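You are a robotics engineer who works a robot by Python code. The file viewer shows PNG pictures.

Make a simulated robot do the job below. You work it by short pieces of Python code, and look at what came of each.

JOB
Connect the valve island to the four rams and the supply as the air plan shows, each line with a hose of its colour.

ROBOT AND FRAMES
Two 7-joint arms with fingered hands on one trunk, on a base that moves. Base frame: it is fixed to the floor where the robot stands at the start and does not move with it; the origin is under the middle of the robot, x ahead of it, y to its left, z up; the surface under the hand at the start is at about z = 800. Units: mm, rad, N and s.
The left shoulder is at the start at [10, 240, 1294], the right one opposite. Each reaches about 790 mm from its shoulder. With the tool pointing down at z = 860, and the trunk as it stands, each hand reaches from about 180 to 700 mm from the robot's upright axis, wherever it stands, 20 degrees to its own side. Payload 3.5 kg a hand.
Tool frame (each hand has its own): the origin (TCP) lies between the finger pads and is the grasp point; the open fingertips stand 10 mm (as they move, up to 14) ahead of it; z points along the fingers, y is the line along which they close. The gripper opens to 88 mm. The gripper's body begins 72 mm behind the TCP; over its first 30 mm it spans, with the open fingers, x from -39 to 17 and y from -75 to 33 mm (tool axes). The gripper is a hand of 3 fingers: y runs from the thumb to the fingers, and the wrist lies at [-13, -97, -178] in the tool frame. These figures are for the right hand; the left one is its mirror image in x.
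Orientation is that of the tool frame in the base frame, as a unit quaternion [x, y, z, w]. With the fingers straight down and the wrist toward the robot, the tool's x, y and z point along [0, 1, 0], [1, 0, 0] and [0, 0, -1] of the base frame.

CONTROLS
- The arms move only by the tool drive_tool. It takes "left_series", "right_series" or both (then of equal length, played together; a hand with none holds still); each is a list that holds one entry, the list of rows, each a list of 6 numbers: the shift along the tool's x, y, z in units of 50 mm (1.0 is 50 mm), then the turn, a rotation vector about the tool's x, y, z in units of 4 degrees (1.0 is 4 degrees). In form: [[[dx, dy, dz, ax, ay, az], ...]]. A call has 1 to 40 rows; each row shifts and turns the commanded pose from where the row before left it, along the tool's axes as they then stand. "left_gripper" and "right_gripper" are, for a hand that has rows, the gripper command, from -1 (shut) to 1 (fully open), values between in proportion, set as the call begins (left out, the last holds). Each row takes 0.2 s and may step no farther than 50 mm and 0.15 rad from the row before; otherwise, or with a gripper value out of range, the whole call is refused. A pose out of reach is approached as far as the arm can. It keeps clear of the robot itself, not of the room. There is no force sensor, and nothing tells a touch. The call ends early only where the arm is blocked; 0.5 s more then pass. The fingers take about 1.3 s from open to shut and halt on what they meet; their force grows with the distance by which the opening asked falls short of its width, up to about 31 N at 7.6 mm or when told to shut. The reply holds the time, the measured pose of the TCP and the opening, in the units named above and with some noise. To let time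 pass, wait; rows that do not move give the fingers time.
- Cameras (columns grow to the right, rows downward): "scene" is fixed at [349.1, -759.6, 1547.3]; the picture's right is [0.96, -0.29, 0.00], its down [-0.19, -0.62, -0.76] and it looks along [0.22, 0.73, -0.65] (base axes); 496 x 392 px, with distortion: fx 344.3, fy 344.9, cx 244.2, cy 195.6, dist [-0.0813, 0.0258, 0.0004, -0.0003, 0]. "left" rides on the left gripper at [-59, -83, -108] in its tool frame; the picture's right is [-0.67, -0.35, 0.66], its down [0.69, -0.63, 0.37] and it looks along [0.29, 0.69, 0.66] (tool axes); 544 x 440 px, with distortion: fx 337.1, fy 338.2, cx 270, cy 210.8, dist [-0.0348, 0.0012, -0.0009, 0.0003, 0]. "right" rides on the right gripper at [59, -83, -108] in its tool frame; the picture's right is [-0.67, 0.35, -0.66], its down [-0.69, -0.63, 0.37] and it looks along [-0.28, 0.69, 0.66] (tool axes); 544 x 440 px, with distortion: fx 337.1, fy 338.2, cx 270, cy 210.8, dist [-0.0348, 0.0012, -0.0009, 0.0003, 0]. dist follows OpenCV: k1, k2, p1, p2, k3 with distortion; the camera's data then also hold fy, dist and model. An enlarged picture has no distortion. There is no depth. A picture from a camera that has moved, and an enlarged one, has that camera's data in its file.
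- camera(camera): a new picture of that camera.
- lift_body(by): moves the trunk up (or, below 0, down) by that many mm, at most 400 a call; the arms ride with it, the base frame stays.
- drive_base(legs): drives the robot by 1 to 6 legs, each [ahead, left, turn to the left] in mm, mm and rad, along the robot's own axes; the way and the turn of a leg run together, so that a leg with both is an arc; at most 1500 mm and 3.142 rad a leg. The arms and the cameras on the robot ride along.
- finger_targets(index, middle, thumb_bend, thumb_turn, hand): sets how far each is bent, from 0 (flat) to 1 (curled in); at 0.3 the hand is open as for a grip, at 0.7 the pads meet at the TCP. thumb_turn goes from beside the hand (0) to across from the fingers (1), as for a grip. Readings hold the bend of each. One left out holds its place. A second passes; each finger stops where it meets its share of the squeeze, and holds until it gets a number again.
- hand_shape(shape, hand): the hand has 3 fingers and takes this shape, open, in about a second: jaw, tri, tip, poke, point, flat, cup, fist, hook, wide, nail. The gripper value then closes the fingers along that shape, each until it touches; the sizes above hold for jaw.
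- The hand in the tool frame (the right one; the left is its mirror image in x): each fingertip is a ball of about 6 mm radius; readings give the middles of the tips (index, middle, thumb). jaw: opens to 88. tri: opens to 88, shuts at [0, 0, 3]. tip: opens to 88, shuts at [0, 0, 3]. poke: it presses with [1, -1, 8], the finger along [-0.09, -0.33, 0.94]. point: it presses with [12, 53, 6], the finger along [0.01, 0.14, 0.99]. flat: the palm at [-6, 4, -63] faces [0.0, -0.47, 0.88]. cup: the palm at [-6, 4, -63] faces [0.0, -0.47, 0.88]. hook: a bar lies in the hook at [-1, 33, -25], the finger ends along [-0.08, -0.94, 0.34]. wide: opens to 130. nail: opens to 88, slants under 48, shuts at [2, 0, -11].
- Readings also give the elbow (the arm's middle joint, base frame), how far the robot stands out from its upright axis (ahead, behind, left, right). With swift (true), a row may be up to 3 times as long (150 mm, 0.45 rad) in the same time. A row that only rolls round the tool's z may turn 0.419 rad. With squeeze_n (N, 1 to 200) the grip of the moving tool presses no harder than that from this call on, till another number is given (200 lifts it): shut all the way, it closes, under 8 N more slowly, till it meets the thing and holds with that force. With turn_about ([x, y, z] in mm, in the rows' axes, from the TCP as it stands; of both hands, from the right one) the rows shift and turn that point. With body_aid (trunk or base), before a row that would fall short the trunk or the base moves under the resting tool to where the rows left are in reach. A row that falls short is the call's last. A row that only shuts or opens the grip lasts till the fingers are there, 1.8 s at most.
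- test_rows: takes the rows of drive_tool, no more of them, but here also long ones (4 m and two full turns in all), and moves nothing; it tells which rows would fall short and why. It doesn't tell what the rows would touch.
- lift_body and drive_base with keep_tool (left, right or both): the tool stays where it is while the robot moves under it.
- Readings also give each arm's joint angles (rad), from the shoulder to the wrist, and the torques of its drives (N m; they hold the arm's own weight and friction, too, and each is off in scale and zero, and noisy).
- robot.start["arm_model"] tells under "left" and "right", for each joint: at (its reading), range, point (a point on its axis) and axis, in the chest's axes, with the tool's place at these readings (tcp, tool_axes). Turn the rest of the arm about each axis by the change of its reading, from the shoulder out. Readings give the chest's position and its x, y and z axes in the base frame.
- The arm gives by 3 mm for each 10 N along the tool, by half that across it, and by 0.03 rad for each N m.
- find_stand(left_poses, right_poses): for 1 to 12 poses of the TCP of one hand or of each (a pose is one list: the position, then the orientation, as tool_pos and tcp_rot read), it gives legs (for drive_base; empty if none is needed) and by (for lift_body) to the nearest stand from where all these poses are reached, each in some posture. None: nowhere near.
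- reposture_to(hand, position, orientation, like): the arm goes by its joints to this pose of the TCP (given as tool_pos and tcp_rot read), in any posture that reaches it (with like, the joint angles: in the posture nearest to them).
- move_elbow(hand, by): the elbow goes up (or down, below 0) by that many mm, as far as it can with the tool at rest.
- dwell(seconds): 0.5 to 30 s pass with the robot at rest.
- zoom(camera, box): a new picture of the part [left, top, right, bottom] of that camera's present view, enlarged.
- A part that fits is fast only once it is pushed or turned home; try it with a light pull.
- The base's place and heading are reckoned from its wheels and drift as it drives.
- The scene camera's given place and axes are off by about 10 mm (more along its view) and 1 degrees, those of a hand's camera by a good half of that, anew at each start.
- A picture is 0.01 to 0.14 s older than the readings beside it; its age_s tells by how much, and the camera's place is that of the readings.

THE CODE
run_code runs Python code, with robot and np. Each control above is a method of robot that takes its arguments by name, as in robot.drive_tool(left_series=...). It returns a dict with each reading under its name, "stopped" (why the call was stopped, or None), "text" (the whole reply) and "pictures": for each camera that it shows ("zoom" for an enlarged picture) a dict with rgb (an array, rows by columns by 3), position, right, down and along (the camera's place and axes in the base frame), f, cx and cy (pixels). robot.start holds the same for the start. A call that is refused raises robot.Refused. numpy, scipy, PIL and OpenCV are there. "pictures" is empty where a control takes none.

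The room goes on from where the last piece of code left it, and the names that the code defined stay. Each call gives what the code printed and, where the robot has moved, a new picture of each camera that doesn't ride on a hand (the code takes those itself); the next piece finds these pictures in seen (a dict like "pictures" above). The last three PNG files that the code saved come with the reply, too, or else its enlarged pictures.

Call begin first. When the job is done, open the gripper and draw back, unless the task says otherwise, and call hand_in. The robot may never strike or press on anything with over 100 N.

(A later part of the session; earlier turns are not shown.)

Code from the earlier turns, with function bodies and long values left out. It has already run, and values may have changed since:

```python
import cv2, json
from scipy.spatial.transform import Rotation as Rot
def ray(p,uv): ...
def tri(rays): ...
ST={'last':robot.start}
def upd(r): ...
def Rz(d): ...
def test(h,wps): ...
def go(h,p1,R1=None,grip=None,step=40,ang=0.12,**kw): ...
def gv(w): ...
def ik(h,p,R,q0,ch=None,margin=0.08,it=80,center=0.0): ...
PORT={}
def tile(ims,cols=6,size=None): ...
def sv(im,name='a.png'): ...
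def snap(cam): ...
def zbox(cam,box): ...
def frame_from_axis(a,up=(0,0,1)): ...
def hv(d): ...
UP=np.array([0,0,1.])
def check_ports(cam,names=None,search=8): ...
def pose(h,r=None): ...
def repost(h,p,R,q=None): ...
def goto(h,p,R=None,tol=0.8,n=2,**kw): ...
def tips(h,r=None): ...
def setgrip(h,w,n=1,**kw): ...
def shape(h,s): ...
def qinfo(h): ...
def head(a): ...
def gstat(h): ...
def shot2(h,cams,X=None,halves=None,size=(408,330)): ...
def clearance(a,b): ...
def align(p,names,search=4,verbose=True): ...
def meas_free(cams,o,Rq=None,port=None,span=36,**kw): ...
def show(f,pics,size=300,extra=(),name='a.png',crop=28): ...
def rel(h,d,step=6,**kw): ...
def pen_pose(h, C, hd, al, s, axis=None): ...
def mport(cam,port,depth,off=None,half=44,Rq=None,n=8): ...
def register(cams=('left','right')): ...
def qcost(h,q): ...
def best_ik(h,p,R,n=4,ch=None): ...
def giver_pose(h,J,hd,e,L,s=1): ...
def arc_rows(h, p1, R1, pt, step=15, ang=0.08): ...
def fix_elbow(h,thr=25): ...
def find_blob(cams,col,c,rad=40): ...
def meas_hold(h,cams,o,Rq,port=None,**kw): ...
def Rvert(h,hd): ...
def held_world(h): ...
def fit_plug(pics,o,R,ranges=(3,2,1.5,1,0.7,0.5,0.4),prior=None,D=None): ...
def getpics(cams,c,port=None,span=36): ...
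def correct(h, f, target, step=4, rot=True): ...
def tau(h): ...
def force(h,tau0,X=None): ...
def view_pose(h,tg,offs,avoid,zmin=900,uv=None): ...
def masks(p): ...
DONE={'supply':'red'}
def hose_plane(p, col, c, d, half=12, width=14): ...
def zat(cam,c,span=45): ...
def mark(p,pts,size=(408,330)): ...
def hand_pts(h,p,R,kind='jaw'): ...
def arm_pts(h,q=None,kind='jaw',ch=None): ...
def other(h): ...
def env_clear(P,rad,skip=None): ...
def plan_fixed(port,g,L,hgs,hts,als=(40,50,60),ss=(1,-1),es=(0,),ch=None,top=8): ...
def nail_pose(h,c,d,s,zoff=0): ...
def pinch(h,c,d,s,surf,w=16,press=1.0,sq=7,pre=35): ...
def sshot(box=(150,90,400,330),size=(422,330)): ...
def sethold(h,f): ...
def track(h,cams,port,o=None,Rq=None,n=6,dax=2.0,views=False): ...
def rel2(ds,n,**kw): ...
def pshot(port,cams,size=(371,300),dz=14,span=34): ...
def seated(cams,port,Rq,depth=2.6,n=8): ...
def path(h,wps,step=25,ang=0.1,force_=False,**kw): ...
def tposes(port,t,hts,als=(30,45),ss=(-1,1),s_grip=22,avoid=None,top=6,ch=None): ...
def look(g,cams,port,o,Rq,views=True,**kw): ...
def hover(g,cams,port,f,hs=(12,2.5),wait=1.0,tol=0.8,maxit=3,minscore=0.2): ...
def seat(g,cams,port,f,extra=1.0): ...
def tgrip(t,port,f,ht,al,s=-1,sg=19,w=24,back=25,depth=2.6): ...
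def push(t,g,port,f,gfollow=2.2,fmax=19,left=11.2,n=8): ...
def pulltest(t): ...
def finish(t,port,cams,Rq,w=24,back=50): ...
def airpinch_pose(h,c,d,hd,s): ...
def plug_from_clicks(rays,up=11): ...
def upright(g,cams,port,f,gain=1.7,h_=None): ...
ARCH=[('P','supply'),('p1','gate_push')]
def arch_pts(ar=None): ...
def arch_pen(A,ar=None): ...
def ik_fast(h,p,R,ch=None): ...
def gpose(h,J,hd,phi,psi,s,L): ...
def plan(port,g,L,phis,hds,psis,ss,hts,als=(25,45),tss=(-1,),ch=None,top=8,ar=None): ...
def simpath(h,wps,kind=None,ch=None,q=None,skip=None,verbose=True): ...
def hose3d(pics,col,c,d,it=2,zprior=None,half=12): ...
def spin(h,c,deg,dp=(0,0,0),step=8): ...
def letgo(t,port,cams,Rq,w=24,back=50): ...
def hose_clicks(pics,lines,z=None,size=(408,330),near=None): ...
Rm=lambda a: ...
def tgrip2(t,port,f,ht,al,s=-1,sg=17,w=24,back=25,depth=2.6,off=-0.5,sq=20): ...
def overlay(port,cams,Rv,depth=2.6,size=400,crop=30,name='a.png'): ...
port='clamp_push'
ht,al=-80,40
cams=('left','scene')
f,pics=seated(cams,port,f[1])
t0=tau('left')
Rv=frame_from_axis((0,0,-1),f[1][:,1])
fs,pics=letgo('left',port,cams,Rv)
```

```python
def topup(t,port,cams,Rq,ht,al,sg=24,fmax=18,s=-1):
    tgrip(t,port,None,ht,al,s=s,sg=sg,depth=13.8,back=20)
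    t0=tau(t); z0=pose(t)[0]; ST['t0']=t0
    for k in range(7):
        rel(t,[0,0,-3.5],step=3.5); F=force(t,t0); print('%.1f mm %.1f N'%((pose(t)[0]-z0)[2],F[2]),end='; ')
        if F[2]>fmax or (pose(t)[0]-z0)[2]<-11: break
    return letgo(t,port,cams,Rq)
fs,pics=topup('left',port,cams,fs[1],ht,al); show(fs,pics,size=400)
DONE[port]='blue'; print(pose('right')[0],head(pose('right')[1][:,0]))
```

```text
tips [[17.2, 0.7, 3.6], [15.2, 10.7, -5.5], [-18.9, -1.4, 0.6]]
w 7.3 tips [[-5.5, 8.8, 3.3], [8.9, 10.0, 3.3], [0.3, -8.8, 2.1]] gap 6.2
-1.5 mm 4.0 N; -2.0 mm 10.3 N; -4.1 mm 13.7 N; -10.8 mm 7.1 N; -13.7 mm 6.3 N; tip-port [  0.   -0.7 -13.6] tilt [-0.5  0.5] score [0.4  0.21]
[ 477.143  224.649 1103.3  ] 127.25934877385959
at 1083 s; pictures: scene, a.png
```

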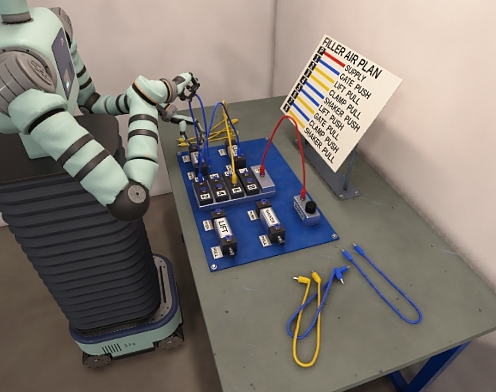

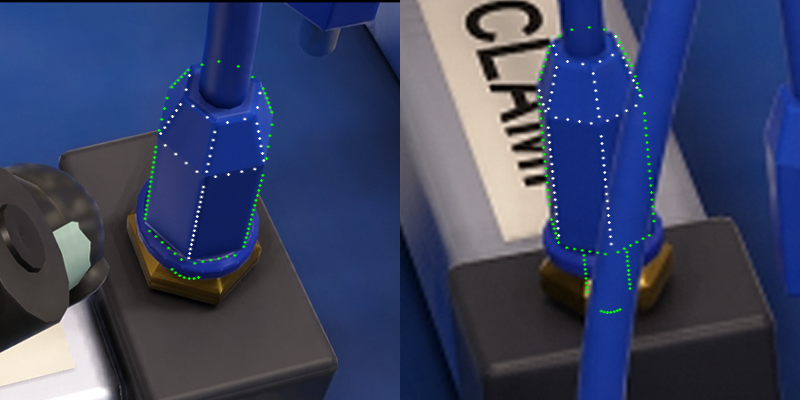

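```python
pl_,Rl_=pose('left')
path('left',[(np.array([460,360,980.]),Rl_),(np.array([500,480,1050.]),Rl_)],step=25)
shape('left','nail')
pg,Rg=gpose('left',PORT['p7']+[0,0,44],92,90,0,-1,75)
ps_=np.array([525,460,1020.]); q0=ik('left',ps_,Rg,np.array([1.29,0.4,-1.94,1.6,-0.6,-1.2,-1.95])); print(q0)
repost('left',ps_,Rg,q0[0]); print(qinfo('left'),pose('left')[0])
pR,RR=pose('right')
wr=[(pR+[0,0,8],RR),(np.array([500,235,1110.]),Rz(12)@RR),(np.array([522,245,1103.]),Rz(25)@RR)]; simpath('right',wr)
path('right',wr,step=8,ang=0.05); upd(robot.dwell(seconds=1))
ims=[]; zs=zbox('scene',(160,60,290,190)); pl=snap('left'); sv(tile([zs['rgb'],pl['rgb']],cols=2,size=(544,440)))
ch=None; r=plan('p7','left',80,phis=(90,),hds=(80,88,95,102,110),psis=(0,),ss=(-1,),hts=(55,65,80,100,120),als=(35,45),top=6,ar=ARCH+[('clamp_push','p7')])
```

```text
(array([ 1.27 ,  1.159, -2.251,  1.573, -1.435, -1.348, -1.07 ]), True)
left q [ 1.23  1.19 -2.17  1.59 -1.5  -1.28 -1.09] margin 0.40 elbow [295.0, 688.9, 1261.4] [ 524.677  459.342 1020.3  ]
right [env,arch,arm,sign,|q6|] [[201, 61, 235, 377, 122], [203, 45, 223, 357, 85], [198, 19, 209, 336, 39]] q [ 0.92  0.85 -1.02  2.02  0.76 -0.39  0.64] elbow [ 331. -192. 1166.]
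1.26 G (90, 88, 0, -1) q0.39 env43 arch21/-15 T (65, 45, -1) q0.26 env9 arch16/-13 gap 32
1.26 G (90, 95, 0, -1) q0.35 env37 arch22/-6 T (65, 45, -1) q0.26 env9 arch16/-13 gap 29
1.29 G (90, 88, 0, -1) q0.39 env43 arch21/-15 T (55, 45, -1) q0.23 env14 arch19/-13 gap 27
1.36 G (90, 80, 0, -1) q0.43 env35 arch24/-19 T (65, 45, -1) q0.26 env9 arch16/-13 gap 36
1.39 G (90, 80, 0, -1) q0.43 env35 arch24/-19 T (55, 45, -1) q0.23 env14 arch19/-13 gap 31
1.55 G (90, 88, 0, -1) q0.39 env43 arch21/-15 T (80, 35, -1) q0.23 env4 arch20/-13 gap 25
at 1097 s; pictures: scene, a.png
```

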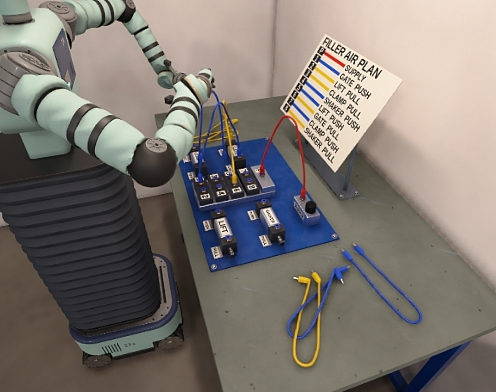

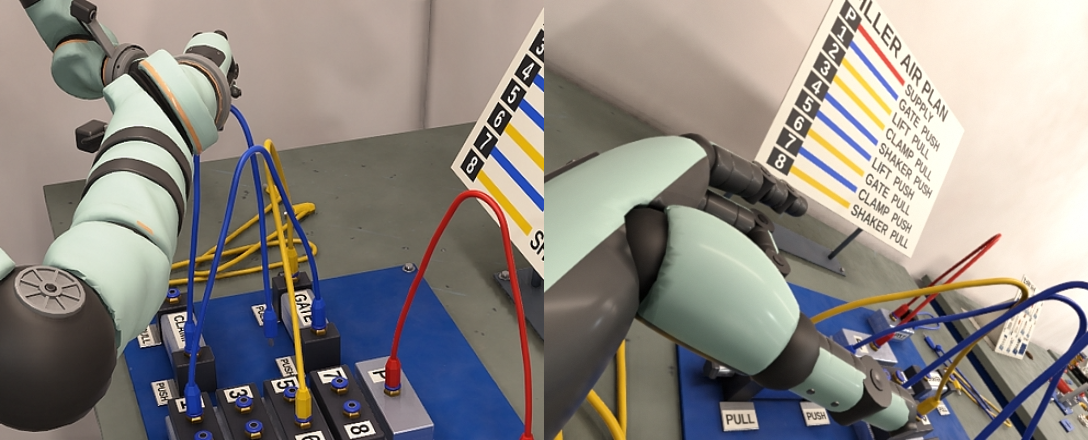

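```python
sc=np.array(zs['rgb'].shape[1::-1])/[544,440]
o,dd=ray(zs,np.array([270,322])*sc); print([ (o+dd*(y-o[1])/dd[1]).round() for y in (220,230,240)])
c0=o+dd*(232-o[1])/dd[1]+[-3,0,95]
pg,Rg=airpinch_pose('left',c0,-UP,-88,-1)
w=[(pg-Rg[:,2]*130+[-12,0,10],Rg),(pg-Rg[:,2]*60+[-5,0,0],Rg)]; simpath('left',w+[(pg,Rg)])
path('left',w,step=15,grip=gv(22)); upd(robot.dwell(seconds=0.6))
pp=[zat(cm,c0,60) for cm in ('left','scene')]
sv(tile([mark(p,[c0,c0+UP*20,c0-UP*20]) for p in pp]+[cv2.resize(snap('left')['rgb'],(408,330))],cols=3))
```

```text
[array([553., 220., 878.]), array([555., 230., 871.]), array([557., 240., 864.])]
left [env,arch,arm,sign,|q6|] [[80, 56, 157, 232, 119], [55, 4, 127, 221, 112], [48, 6, 98, 214, 106]] q [ 1.16  0.62 -1.98  1.44 -1.12 -1.06 -1.6 ] elbow [ 368.  564. 1170.]
at 1103 s; pictures: scene, a.png
```

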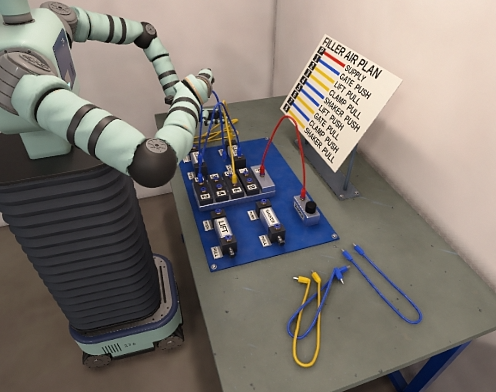

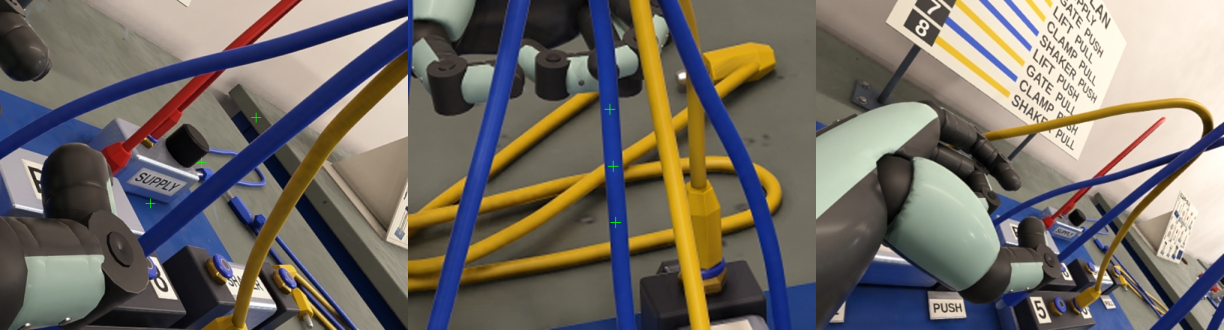

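```python
c,d=hose_clicks(pp,[((160,232),(300,116)),((202,110),(210,222))],z=965)
Xp=o+dd*(c[1]-o[1])/dd[1]; print('plug centre',Xp.round(1))
c=c+d*((Xp[2]+19+78-c[2])/d[2]); print(c)
pg,Rg=airpinch_pose('left',c,d,-88,-1)
goto('left',pg-Rg[:,2]*25,Rg,step=10,n=1); upd(robot.dwell(seconds=0.5))
pp=[zat(cm,c,45) for cm in ('left','scene')]
sv(tile([mark(p,[c,c+d*20,c-d*20]) for p in pp]+[cv2.resize(snap('left')['rgb'],(408,330))],cols=3))
```

```text
hose [550.1 219.2 965. ] [ 0.01 -0.06 -1.  ] sv 0.44
plug centre [552.5 219.2 878.3]
[550.05  219.856 975.313]
at 1106 s; pictures: scene, a.png
```

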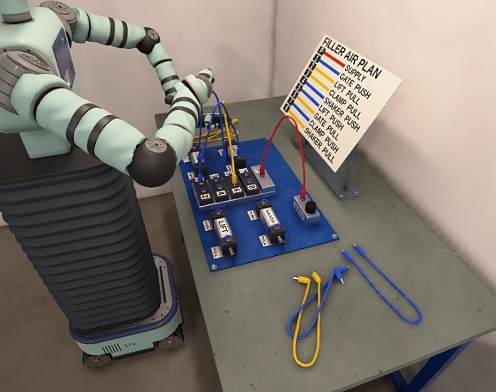

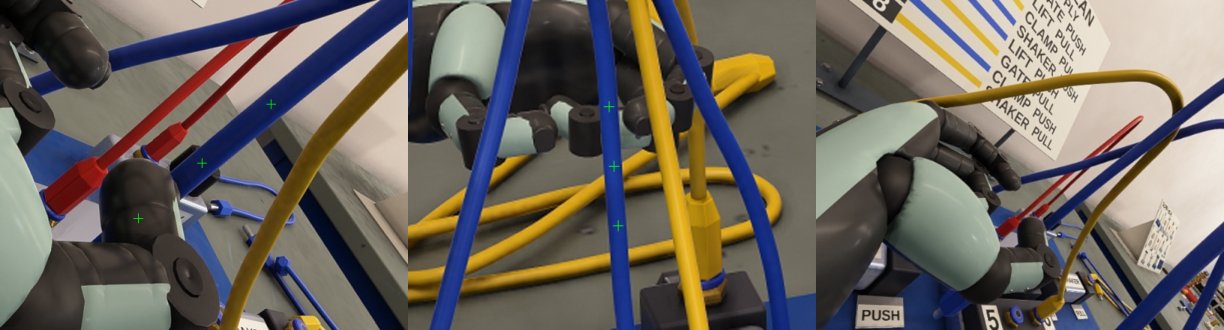

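```python
c,d2=hose_clicks(pp,[((207,168),(274,108)),((201,106),(210,226))],z=c[2])
pg,Rg=airpinch_pose('left',c,d,-88,-1); goto('left',pg,Rg,step=6,tol=0.7)
print((tips('left')-c).round(1).tolist())
setgrip('left',0,n=2,squeeze_n=7); print(gstat('left'))
ims=[]; shot2('left',('left','scene'),size=(500,410)); sv(tile(ims,cols=2))
```

```text
hose [549.7 217.6 975.3] [ 0.01 -0.1  -0.99] sv 0.52
[[16.7, 2.7, -1.5], [-4.0, 31.5, -13.1], [-16.0, 3.5, -1.0]]
w 0.0 tips [[-7.3, 3.9, -9.1], [7.5, -3.4, -41.7], [-4.1, -10.2, -10.8]] gap -1.6
at 1111 s; pictures: scene, a.png
```

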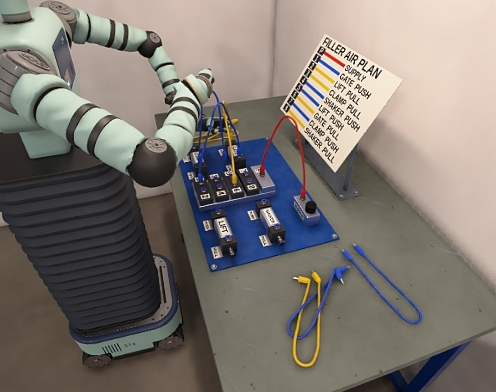

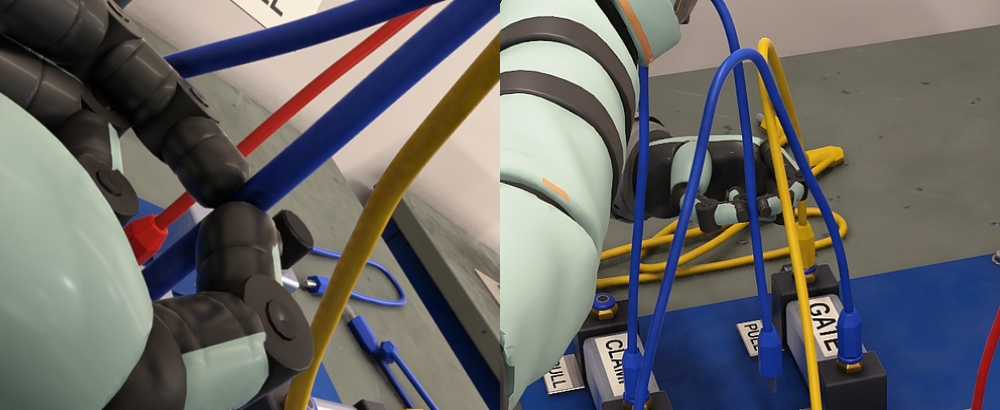

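```python
setgrip('right',28,n=3); p,R=pose('right'); go('right',p-R[:,2]*60,step=12); print(qinfo('right'),pose('right')[0])
port='p7'; ht,al=78,45
pT,RT=pen_pose('right',PORT[port]+[0,0,30],ht,al,-1); preT=pT-hv(ht)*95+[0,0,45]; print(preT,best_ik('right',preT,RT))
def slerp(Ra,Rb,a): return Ra@Rot.from_rotvec(Rot.from_matrix(Ra.T@Rb).as_rotvec()*a).as_matrix()
p,R=pose('right')
wr=[(np.array([500,215,1190.]),slerp(R,RT,0.3)),(np.array([530,120,1205.]),slerp(R,RT,0.7)),(np.array([550,10,1180.]),RT),(np.array([570,-20,1080.]),RT),(preT+[-5,-20,50],RT),(preT,RT)]
simpath('right',wr); print(test('right',wr).split('\n')[0])
```

```text
right q [ 0.96  1.03 -0.97  2.17  0.88 -0.41  0.68] margin 0.35 elbow [315.1, -231.0, 1209.7] [ 504.04   209.145 1149.7  ]
[582.316  31.772 938.769] (np.float64(0.20453270740656523), array([ 0.222,  0.478, -0.172,  1.727,  1.047, -1.011,  0.989]), array([ 184.32 , -151.014, 1013.59 ]))
right [env,arch,arm,sign,|q6|] [[259, 57, 154, 375, 59], [292, 86, 188, 346, 98], [297, 124, 242, 313, 98], [212, 111, 235, 252, 76], [117, 97, 176, 208, 70], [65, 60, 156, 191, 63]] q [ 0.39  0.88 -0.63  1.74  0.91 -0.63  1.39] elbow [ 219. -232. 1091.]
every row is in reach
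at 1115 s; pictures: scene
```

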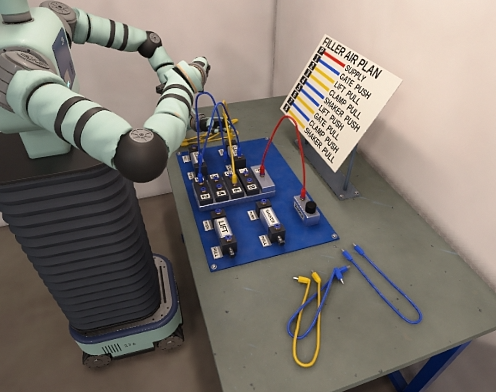

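```python
path('right',wr[:3],step=30); shape('right','jaw'); setgrip('right',24,n=1)
pl_,Rl_=pose('left'); Rg=Rz(5)@Rl_
wl=[(np.array([556,200,996.]),Rl_),(np.array([575,170,1000.]),Rg),(np.array([596,135,1002.]),Rg)]
simpath('left',wl); path('left',wl,step=8); upd(robot.dwell(seconds=1))
ims=[]; sshot((180,80,300,210),(467,440)); ims.append(snap('right')['rgb']); ims.append(snap('left')['rgb']); sv(tile(ims,cols=3,size=(500,420)))
```

```text
left [env,arch,arm,sign,|q6|] [[57, -8, 248, 215, 107], [63, 0, 223, 201, 105], [58, -6, 199, 181, 99]] q [ 1.21  0.4  -1.85  1.28 -0.91 -0.99 -1.72] elbow [ 384.  495. 1164.]
at 1126 s; pictures: scene, a.png
```

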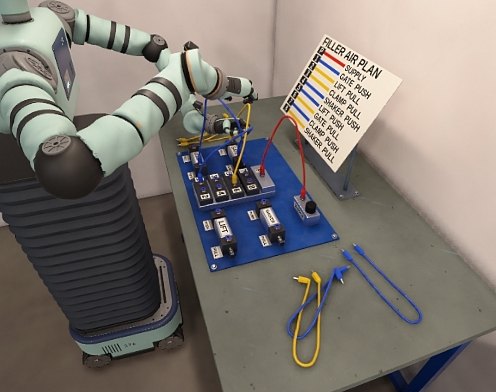

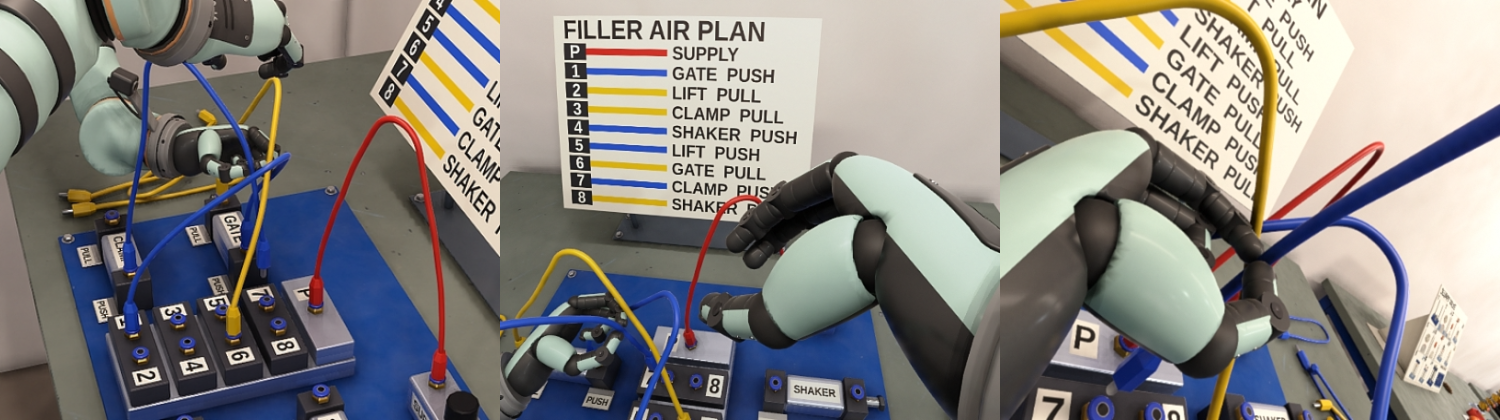

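```python
zs=zbox('scene',(190,100,280,200)); pr=snap('right'); zr=zbox('right',(0,240,260,440))
sv(tile([cv2.resize(zs['rgb'],(720,800)),cv2.resize(zr['rgb'],(1040,800))],cols=2,size=None) if False else np.hstack([cv2.resize(zs['rgb'],(630,700)),cv2.resize(zr['rgb'],(910,700))]))
print(zs['rgb'].shape,zr['rgb'].shape,pose('left')[0])
```

```text
(388, 496, 3) (442, 544, 3) [ 593.93   135.732 1002.   ]
at 1126 s; pictures: a.png
```

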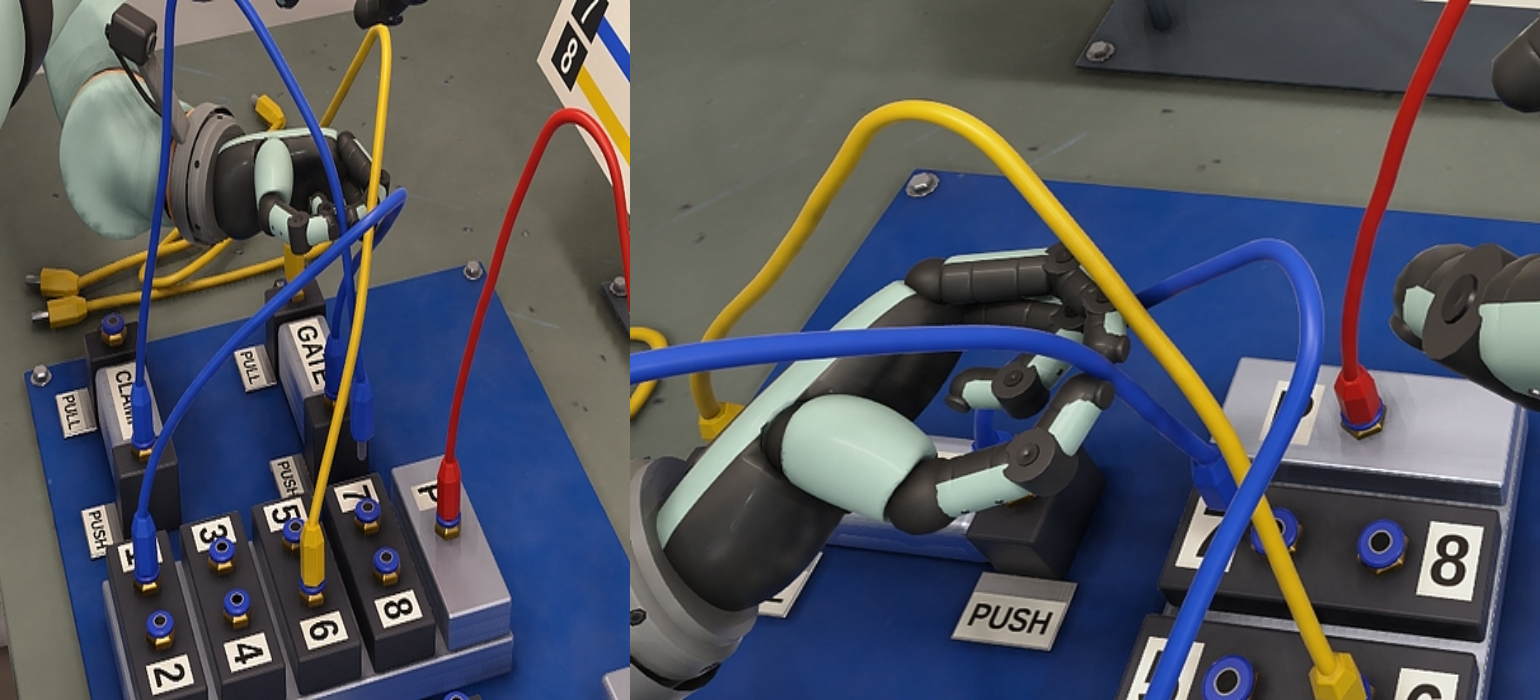

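```python
s1=np.array(zs['rgb'].shape[1::-1])/[630,700]; s2=np.array(zr['rgb'].shape[1::-1])/[910,700]
print('blue apex',tri([ray(zs,np.array([402,192])*s1),ray(zr,np.array([668,255])*s2)]))
X,e=tri([ray(zs,np.array([362,405])*s1),ray(zr,np.array([585,475])*s2)]); print(X,e)
cams=('left','scene')
f,pics=meas_free(cams,X-[0,0,12],port=port,dp=4); show(f,pics,size=400)
```

```text
blue apex (array([ 612.029,   85.223, 1048.146]), [np.float64(0.4740476174631454), np.float64(0.4740476174632628)])
[601.738 134.258 913.27 ] [np.float64(0.676950410205962), np.float64(0.6769504102060091)]
left aligned [-0.7  1.2 -1.1]; scene aligned [-0.1  0.1  0.2]; 
 shoulder [601.  135.7 896.7] tilt [-0.  -0.1] score [0.39 0.35] shift 0.0 tip-port [-1.4  9.6 22. ]
at 1126 s; pictures: a.png
```

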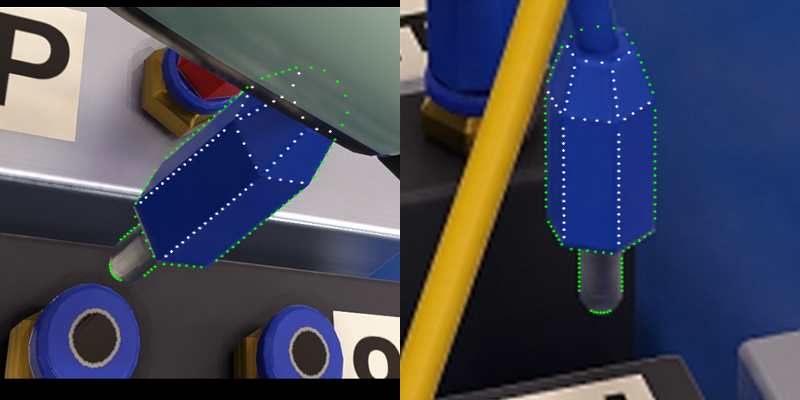

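```python
f,pics,ok=hover('left',cams,port,f); print(ok)
if ok: f,pics=seat('left',cams,port,f,extra=0.7)
show(f,pics,size=400)
```

```text
left aligned [-1.3 -0.2 -0.5]; scene aligned [-0.2  0.2  0.2]; tip-port [-0.3  0.6 12.2] tilt [-0.   0.1] score [0.42 0.34] shift 0.0
tip-port [-1.5 -1.   2.8] tilt [ 0.1 -0.3] score [0.38 0.34] shift 0.0
tip-port [0.5 2.  1.7] tilt [-0.2  0.2] score [0.43 0.36] shift 0.0
tip-port [ 0.  -1.7  4.2] tilt [-0. -0.] score [0.42 0.36] shift 0.0
tip-port [0.3 0.7 1.2] tilt [-0.1 -0.1] score [0.41 0.36] shift 0.1
True
tip-port [ 0.2 -0.4 -1.6] tilt [-4.4  4.8] score [0.38 0.31] shift 0.9
at 1138 s; pictures: scene, a.png
```

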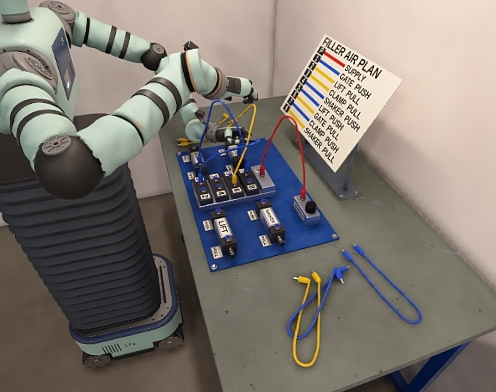

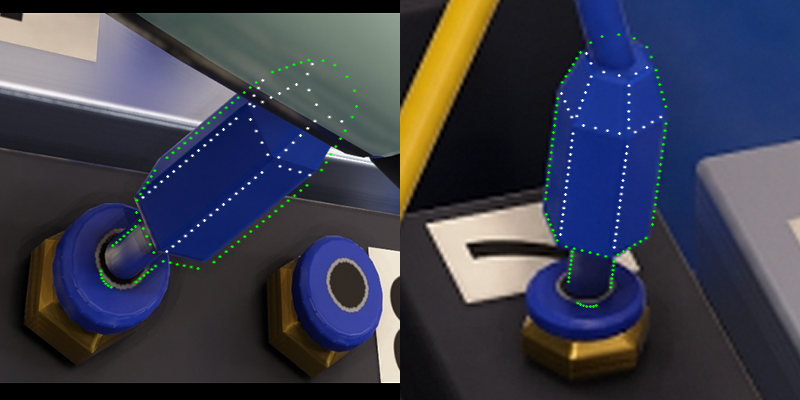

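```python
rel('left',[-3,3.5,-1.2],step=2); upd(robot.dwell(seconds=0.5))
f,pics=look('left',cams,port,PORT[port]+[0,0,11.4],frame_from_axis((0,0,-1),f[1][:,1]))
zs=zbox('scene',(185,110,295,200)); zr=zbox('right',(20,240,270,440))
sv(np.hstack([cv2.resize(zs['rgb'],(744,582)),cv2.resize(zr['rgb'],(716,582))]))
```

```text
tip-port [ 0.2  0.  -2. ] tilt [-3.8  5.9] score [0.32 0.32] shift 0.7
at 1139 s; pictures: scene, a.png
```

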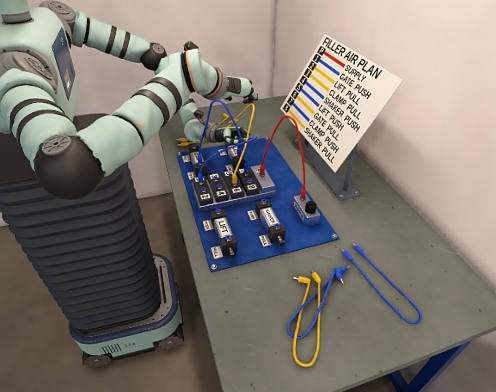

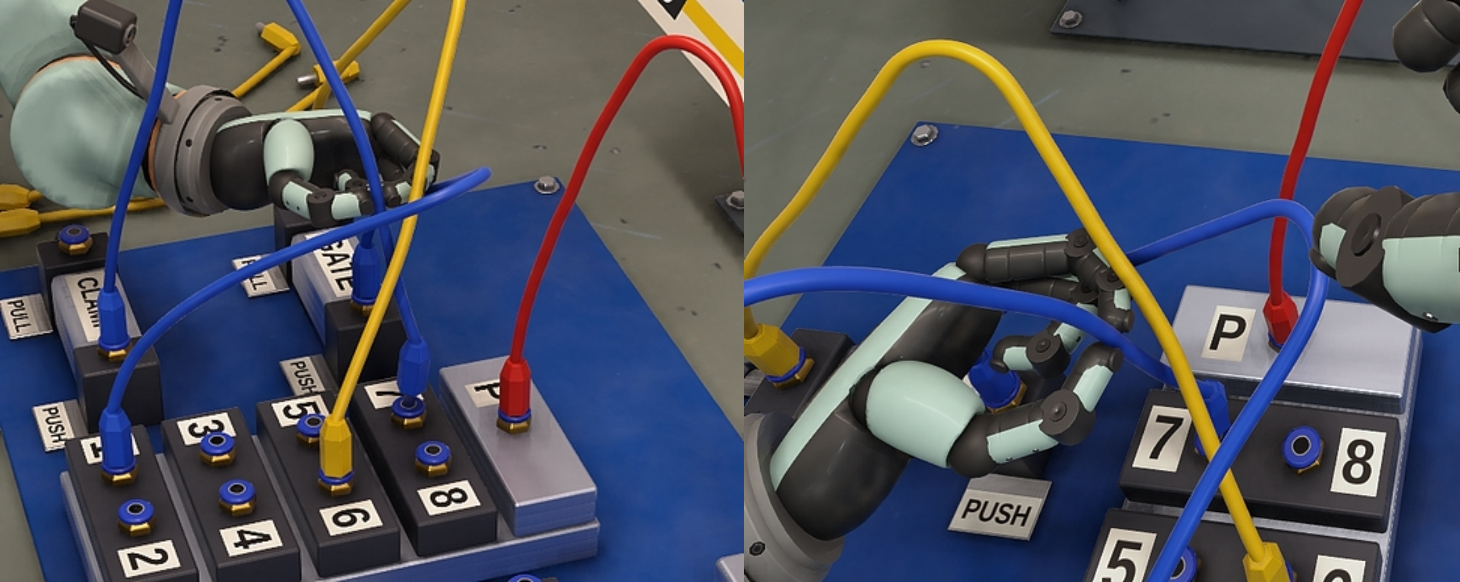

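```python
OL=arm_pts('left',kind='nail')
yl=np.array([PORT['p6']+[0,0,30]+(np.array([590,120,975])-PORT['p6']-[0,0,30])*t for t in np.linspace(0,1,12)])
rd=arch_pts([('P','supply')])
for ht_ in (70,85,100,110,120,130):
    for al_ in (35,45):
        p,R=pen_pose('right',PORT[port]+[0,0,29],ht_,al_,-1); P_,rad=hand_pts('right',p,R,'jaw')
        dd=lambda Q:round((np.linalg.norm(P_[:,None]-Q[None],axis=2)-rad[:,None]).min()-3)
        print(ht_,al_,'env',round(env_clear(P_,rad,port)),round(env_clear(P_-[0,0,14],rad,port)),'yellow',dd(yl),'red',dd(rd),'left',round(clearance((P_,rad),OL)))
```

```text
70 35 env 9 7 yellow 5 red 13 left 17
70 45 env 9 7 yellow 2 red 14 left 29
85 35 env 6 3 yellow -5 red 2 left 30
85 45 env 5 3 yellow -9 red 6 left 38
100 35 env 7 4 yellow -11 red -4 left 36
100 45 env 5 -1 yellow -9 red -4 left 47
110 35 env 9 4 yellow -6 red -1 left 34
110 45 env 7 -1 yellow -2 red -6 left 46
120 35 env 12 5 yellow 1 red -7 left 30
120 45 env 10 -1 yellow 6 red -8 left 43
130 35 env 16 9 yellow 8 red -9 left 26
130 45 env 14 2 yellow 14 red -15 left 39
at 1139 s; pictures: none, as the robot has not moved
```

```python
ht,al=118,40
pT,RT=pen_pose('right',PORT[port]+[0,0,29],ht,al,-1); preT=pT-hv(ht)*60+[-12,-6,22]
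p,R=pose('right')
wr=[(np.array([555,-50,1120.]),RT),(np.array([585,-45,980.]),RT),(preT+[-5,-50,15],RT),(preT,RT)]
simpath('right',wr+[(pT,RT)],skip=port); print(test('right',wr+[(pT,RT)]).split('\n')[0])
path('right',wr[:3],step=20,grip=gv(21))
ims=[snap('right')['rgb']]
path('right',wr[3:],step=10)
ims+=[snap('right')['rgb'],snap('left')['rgb']]; sv(tile(ims,cols=3,size=(520,420)))
```

```text
right [env,arch,arm,sign,|q6|] [[254, 121, 202, 270, 85], [117, 83, 140, 184, 127], [73, 47, 94, 144, 119], [30, 16, 65, 136, 110], [8, -6, 30, 144, 96]] q [ 0.74  0.55 -0.73  1.07  1.95 -0.96  0.06] elbow [ 316. -132. 1090.]
every row is in reach
at 1146 s; pictures: scene, a.png
```

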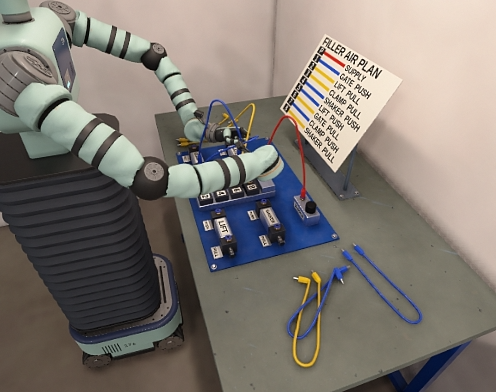

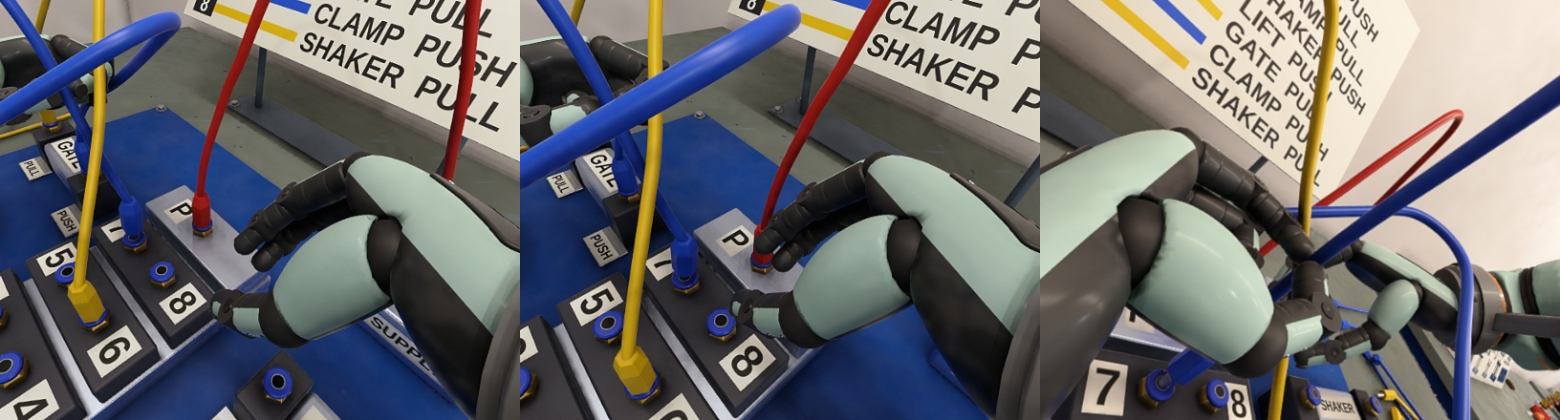

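```python
cams=('left','right')
f,pics=meas_free(cams,f[0],f[1],port=port,dp=1.5)
path('right',[(pT-hv(ht)*28+[-4,-2,12],RT)],step=8)
tgrip2('right',port,f,ht,al,sg=18,w=21,back=20,off=0.5)
Rv=frame_from_axis((0,0,-1),f[1][:,1]); pics=overlay(port,cams,Rv)
```

```text
shoulder [603.7 123.3 871.6] tilt [-2.5  6.8] score [0.32 0.44] shift 0.7 tip-port [ 0.8 -1.1 -3. ]
tips [[11.0, 11.4, 2.9], [16.7, 3.0, -4.3], [-15.5, -8.4, 2.5]]
w 6.3 tips [[4.5, 6.7, 4.1], [-10.0, 9.0, 3.8], [0.5, -12.2, 2.4]] gap 8.0
at 1156 s; pictures: scene, a.png
```

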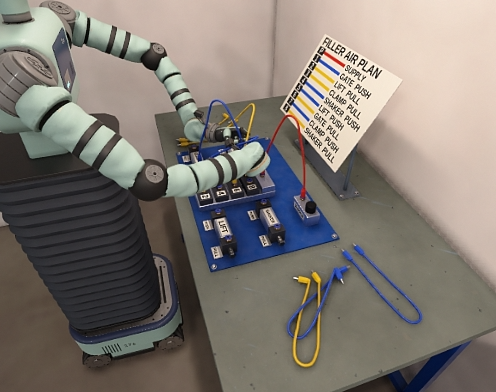

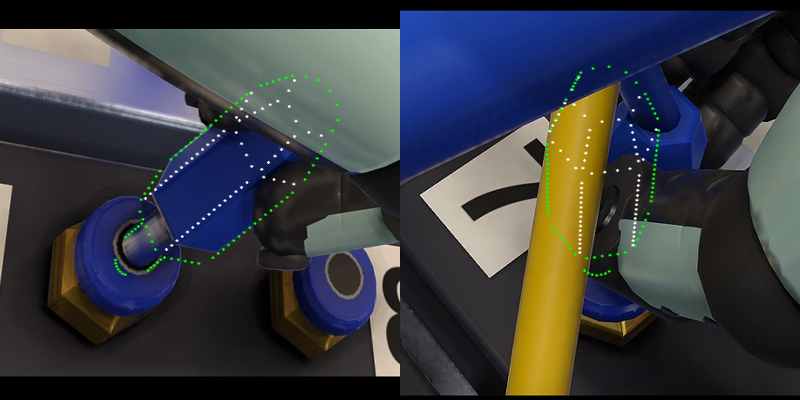

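```python
t0=tau('right')
rel('right',hv(130)*2.5+[0,0,-1.5],step=1.5); rel('right',hv(130)*2.0+[0,0,-1.5],step=1.5); print(force('right',t0).round(1))
pics=overlay(port,cams,Rv)
```

```text
[ 0.1 -0.8  3.6]
at 1158 s; pictures: scene, a.png
```

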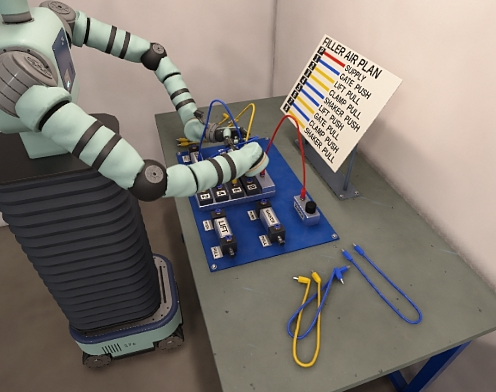

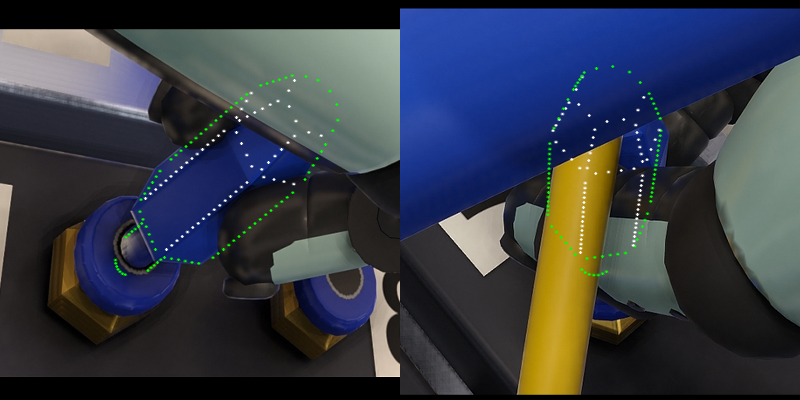

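```python
push('right','left',port,None,left=9,fmax=16)
F=force('right',ST['t0'])[2]; rel('right',[0,0,max(F-5,0)*0.5],step=2.5); setgrip('right',20,n=3)
p,R=pose('right'); path('right',[(p-R[:,2]*22+[-2,-1,5],R),(p-hv(ht)*50+[-8,-4,32],R)],step=10)
fs,pics=seated(cams,port,Rv,depth=13.8); show(fs,pics,size=400)
```

```text
-6.5 mm -0.4 N; -9.5 mm 0.6 N; -12.1 mm 2.3 N; -17.6 mm 1.1 N; -19.0 mm 3.6 N; w 5.2 tips [[4.8, 4.8, 3.0], [-8.5, 8.8, 4.1], [1.2, -11.5, 3.5]] gap 6.3
tip-port [  0.9   0.2 -13. ] tilt [-1.7  1.2] score [0.05 0.33]
at 1169 s; pictures: scene, a.png
```

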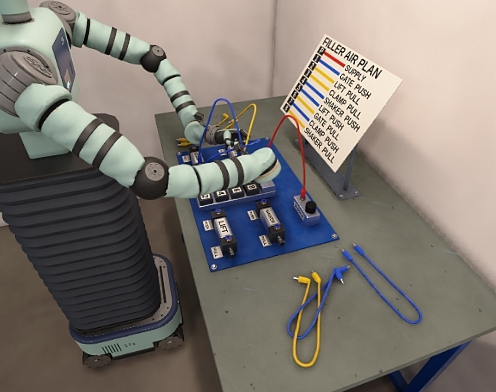

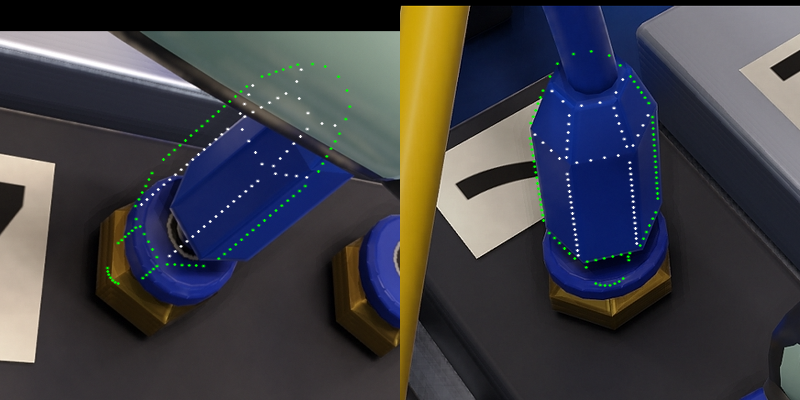

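```python
fs,pics=seated(cams,port,fs[1],depth=10.5)
path('right',[(pT-hv(ht)*28+[-4,-2,8],RT)],step=8)
tgrip2('right',port,None,ht,al,sg=22,w=21,back=20,off=0.5,depth=10.5)
t0=tau('right'); z0=pose('right')[0]; ST['t0']=t0
for k in range(8):
    rel('right',[0,0,-3],step=3); F=force('right',t0); print('%.1f mm %.1f N'%((pose('right')[0]-z0)[2],F[2]),end='; ')
    if F[2]>17 or (pose('right')[0]-z0)[2]<-13: break
print(gstat('right'))
F=force('right',ST['t0'])[2]; rel('right',[0,0,max(F-5,0)*0.5],step=2.5); setgrip('right',20,n=3)
p,R=pose('right'); path('right',[(p-R[:,2]*22+[-2,-1,5],R),(p-hv(ht)*50+[-8,-4,32],R)],step=10)
fs,pics=seated(cams,port,frame_from_axis((0,0,-1),fs[1][:,1]),depth=13.8); show(fs,pics,size=400)
```

```text
tip-port [-0.1 -2.1 -8.8] tilt [-1.6  2.1] score [0.23 0.43]
tips [[11.2, 11.5, 3.2], [16.5, 2.8, -6.8], [-16.3, -8.4, 0.5]]
w 5.2 tips [[5.0, 6.3, 3.2], [-9.5, 10.9, 4.8], [0.6, -11.9, 3.7]] gap 8.5
-1.1 mm 3.1 N; -4.7 mm 3.3 N; -6.7 mm 3.9 N; -9.7 mm 4.2 N; -12.5 mm 4.0 N; -15.1 mm 7.2 N; w 4.7 tips [[4.9, 6.3, 3.4], [-10.3, 8.7, 4.4], [0.7, -13.1, 3.0]] gap 8.6
tip-port [  1.2  -0.2 -13.7] tilt [-0.6  1.4] score [0.05 0.34]
at 1186 s; pictures: scene, a.png
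```

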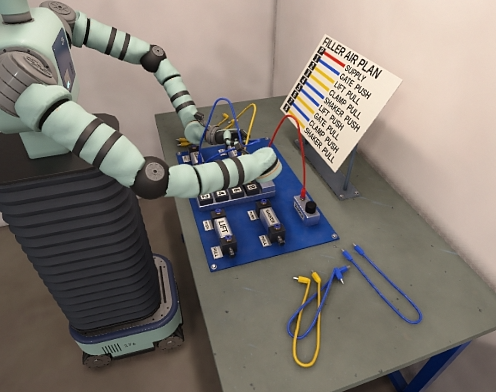

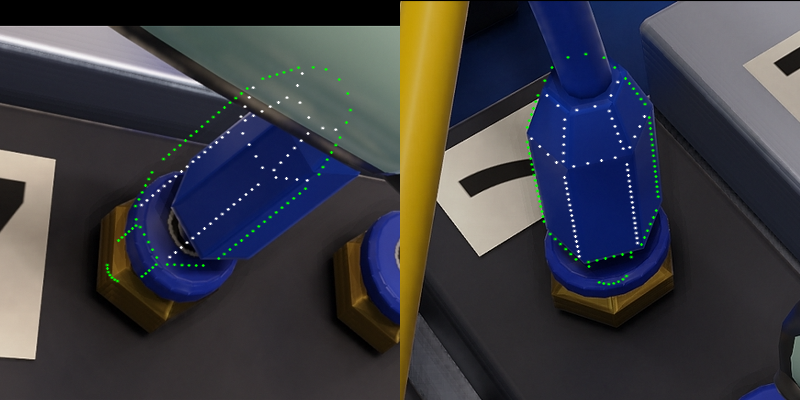

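```python
def press(t,port,ht,al,depth,sg=21,lat=0.,off=0.,w=21,sq=20,fmax=17,maxd=13,back=20):
    C=PORT[port]+[0,0,13.8-depth+sg]+hv(ht)*off; p,R=pen_pose(t,C,ht,al,-1); p=p+R[:,1]*lat
    path(t,[(p-hv(ht)*back+[0,0,5],R)],step=10,grip=gv(w)); goto(t,p,R,step=6,tol=0.7)
    t0=tau(t); ST['t0']=t0; z0=pose(t)[0]
    setgrip(t,0,n=3,squeeze_n=sq); print(gstat(t),force(t,t0).round(1))
    for k in range(9):
        rel(t,[0,0,-3],step=3); F=force(t,t0); print('%.1f mm %.1f N'%((pose(t)[0]-z0)[2],F[2]),end='; ')
        if F[2]>fmax or (pose(t)[0]-z0)[2]<-maxd: break
    print(gstat(t))
def unhand(t,ht,w=20,side=(0,0),up=32,back=50):
    F=force(t,ST['t0'])[2]; rel(t,[0,0,max(F-5,0)*0.5],step=2.5); setgrip(t,w,n=3)
    p,R=pose(t); s=np.array([side[0],side[1],0]); path(t,[(p-R[:,2]*22+s/4+[0,0,5],R),(p-hv(ht)*back+s+[0,0,up],R)],step=10)
path('right',[(pT-hv(ht)*28+[-4,-2,8],RT)],step=8)
press('right',port,ht,al,9,sg=20,lat=-2)
unhand('right',ht,side=(-8,-4))
fs,pics=seated(cams,port,frame_from_axis((0,0,-1),fs[1][:,1]),depth=13.8); show(fs,pics,size=400)
```

```text
w 4.6 tips [[4.8, 4.0, 2.4], [-11.1, 11.3, 3.4], [-0.3, -8.4, 1.0]] gap 4.1 [ 0.1  3.7 -0.3]
-0.5 mm 4.6 N; -1.3 mm 8.2 N; -2.6 mm 13.3 N; -3.5 mm 17.5 N; w 4.9 tips [[8.9, -0.3, 1.4], [-8.9, 12.2, 4.1], [1.8, -5.8, -0.1]] gap -0.2
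tip-port [  0.3  -1.6 -10.5] tilt [-1.4  1.5] score [0.09 0.34]
at 1199 s; pictures: scene, a.png
```

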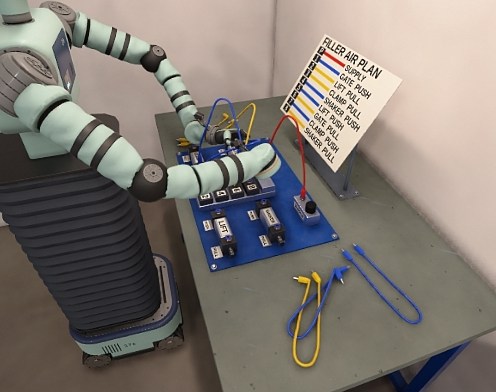

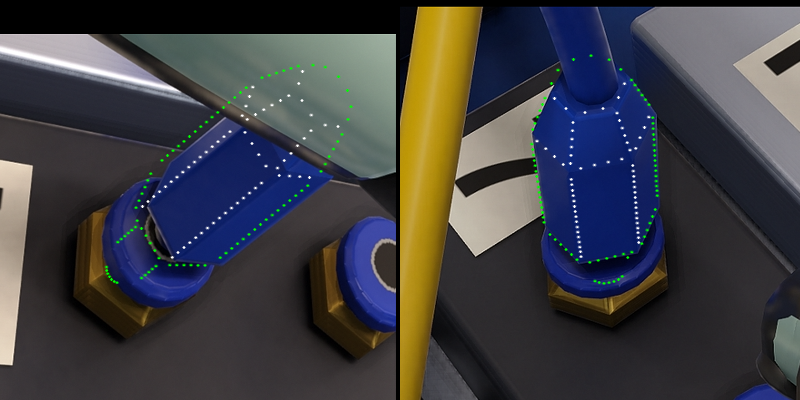

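```python
o_,pic_=check_ports('right',search=5); print({k:v.round(1) for k,v in o_.items()})
C=PORT[port]+[0,0,4.8+18]+hv(ht)*-3.5; p,R=pen_pose('right',C,ht,al,-1); p=p+R[:,1]*-1.5
path('right',[(pT-hv(ht)*28+[-4,-2,8],RT),(p-hv(ht)*15+[0,0,4],R)],step=8,grip=gv(21)); goto('right',p,R,step=6,tol=0.7)
ims=[]; pshot(port,cams,size=(520,420),dz=18,span=45)
t0=tau('right'); ST['t0']=t0; z0=pose('right')[0]
setgrip('right',0,n=3,squeeze_n=14); print(gstat('right'),force('right',t0).round(1))
pshot(port,cams,size=(520,420),dz=18,span=45); sv(tile(ims,cols=2))
```

```text
{'p5': array([ 0.2, -2.2,  0. ])}
w 7.6 tips [[4.0, 4.7, 2.2], [-9.5, 8.7, 3.9], [0.1, -11.1, 1.4]] gap 5.8 [-4.3 15.3 -7. ]
at 1206 s; pictures: scene, a.png
```

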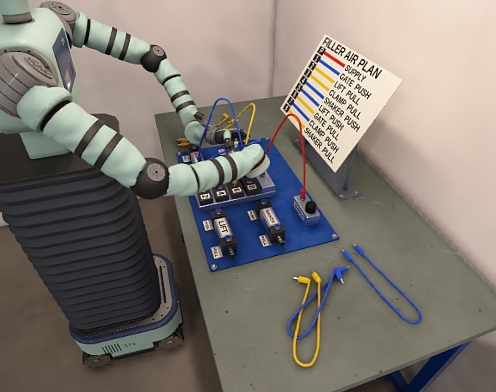

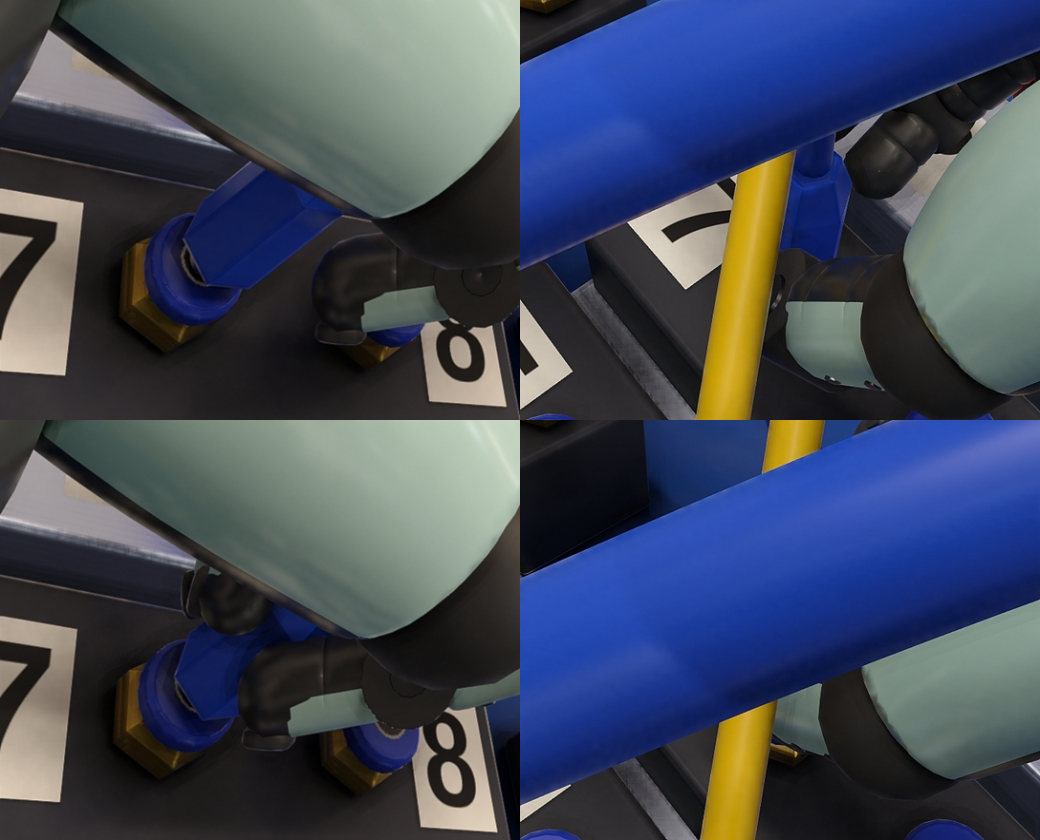

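```python
print('closed',(tips('right')-PORT[port]).round(1).tolist(),(pose('right')[0]-z0).round(1))
setgrip('right',18,n=3); T_=tips('right'); print('open',(T_-PORT[port]).round(1).tolist(),(pose('right')[0]-z0).round(1),force('right',t0).round(1))
print('h',((T_-PORT[port])@hv(ht)).round(1),'lat',((T_-PORT[port])@hv(ht-90)).round(1))
pp=[zat(cm,PORT[port]+[0,0,18],45) for cm in cams]
sv(tile([mark(p_,list(T_)+[PORT[port],PORT[port]+[0,0,5],PORT[port]+[0,0,27],PORT[port]+[0,0,35]],size=(680,550)) for p_ in pp],cols=2))
```

```text
closed [[0.5, 8.1, 23.0], [8.4, 1.9, 13.0], [-11.6, -2.7, 21.2]] [-3.9  7.9 -3.7]
open [[8.2, 15.7, 23.5], [13.3, 5.1, 14.9], [-16.7, -3.2, 21.3]] [-4.6  8.2 -2.7] [-7.8 16.1 -6.9]
h [10.  -1.7  5. ] lat [ 14.7  14.2 -16.2]
at 1207 s; pictures: scene, a.png
```

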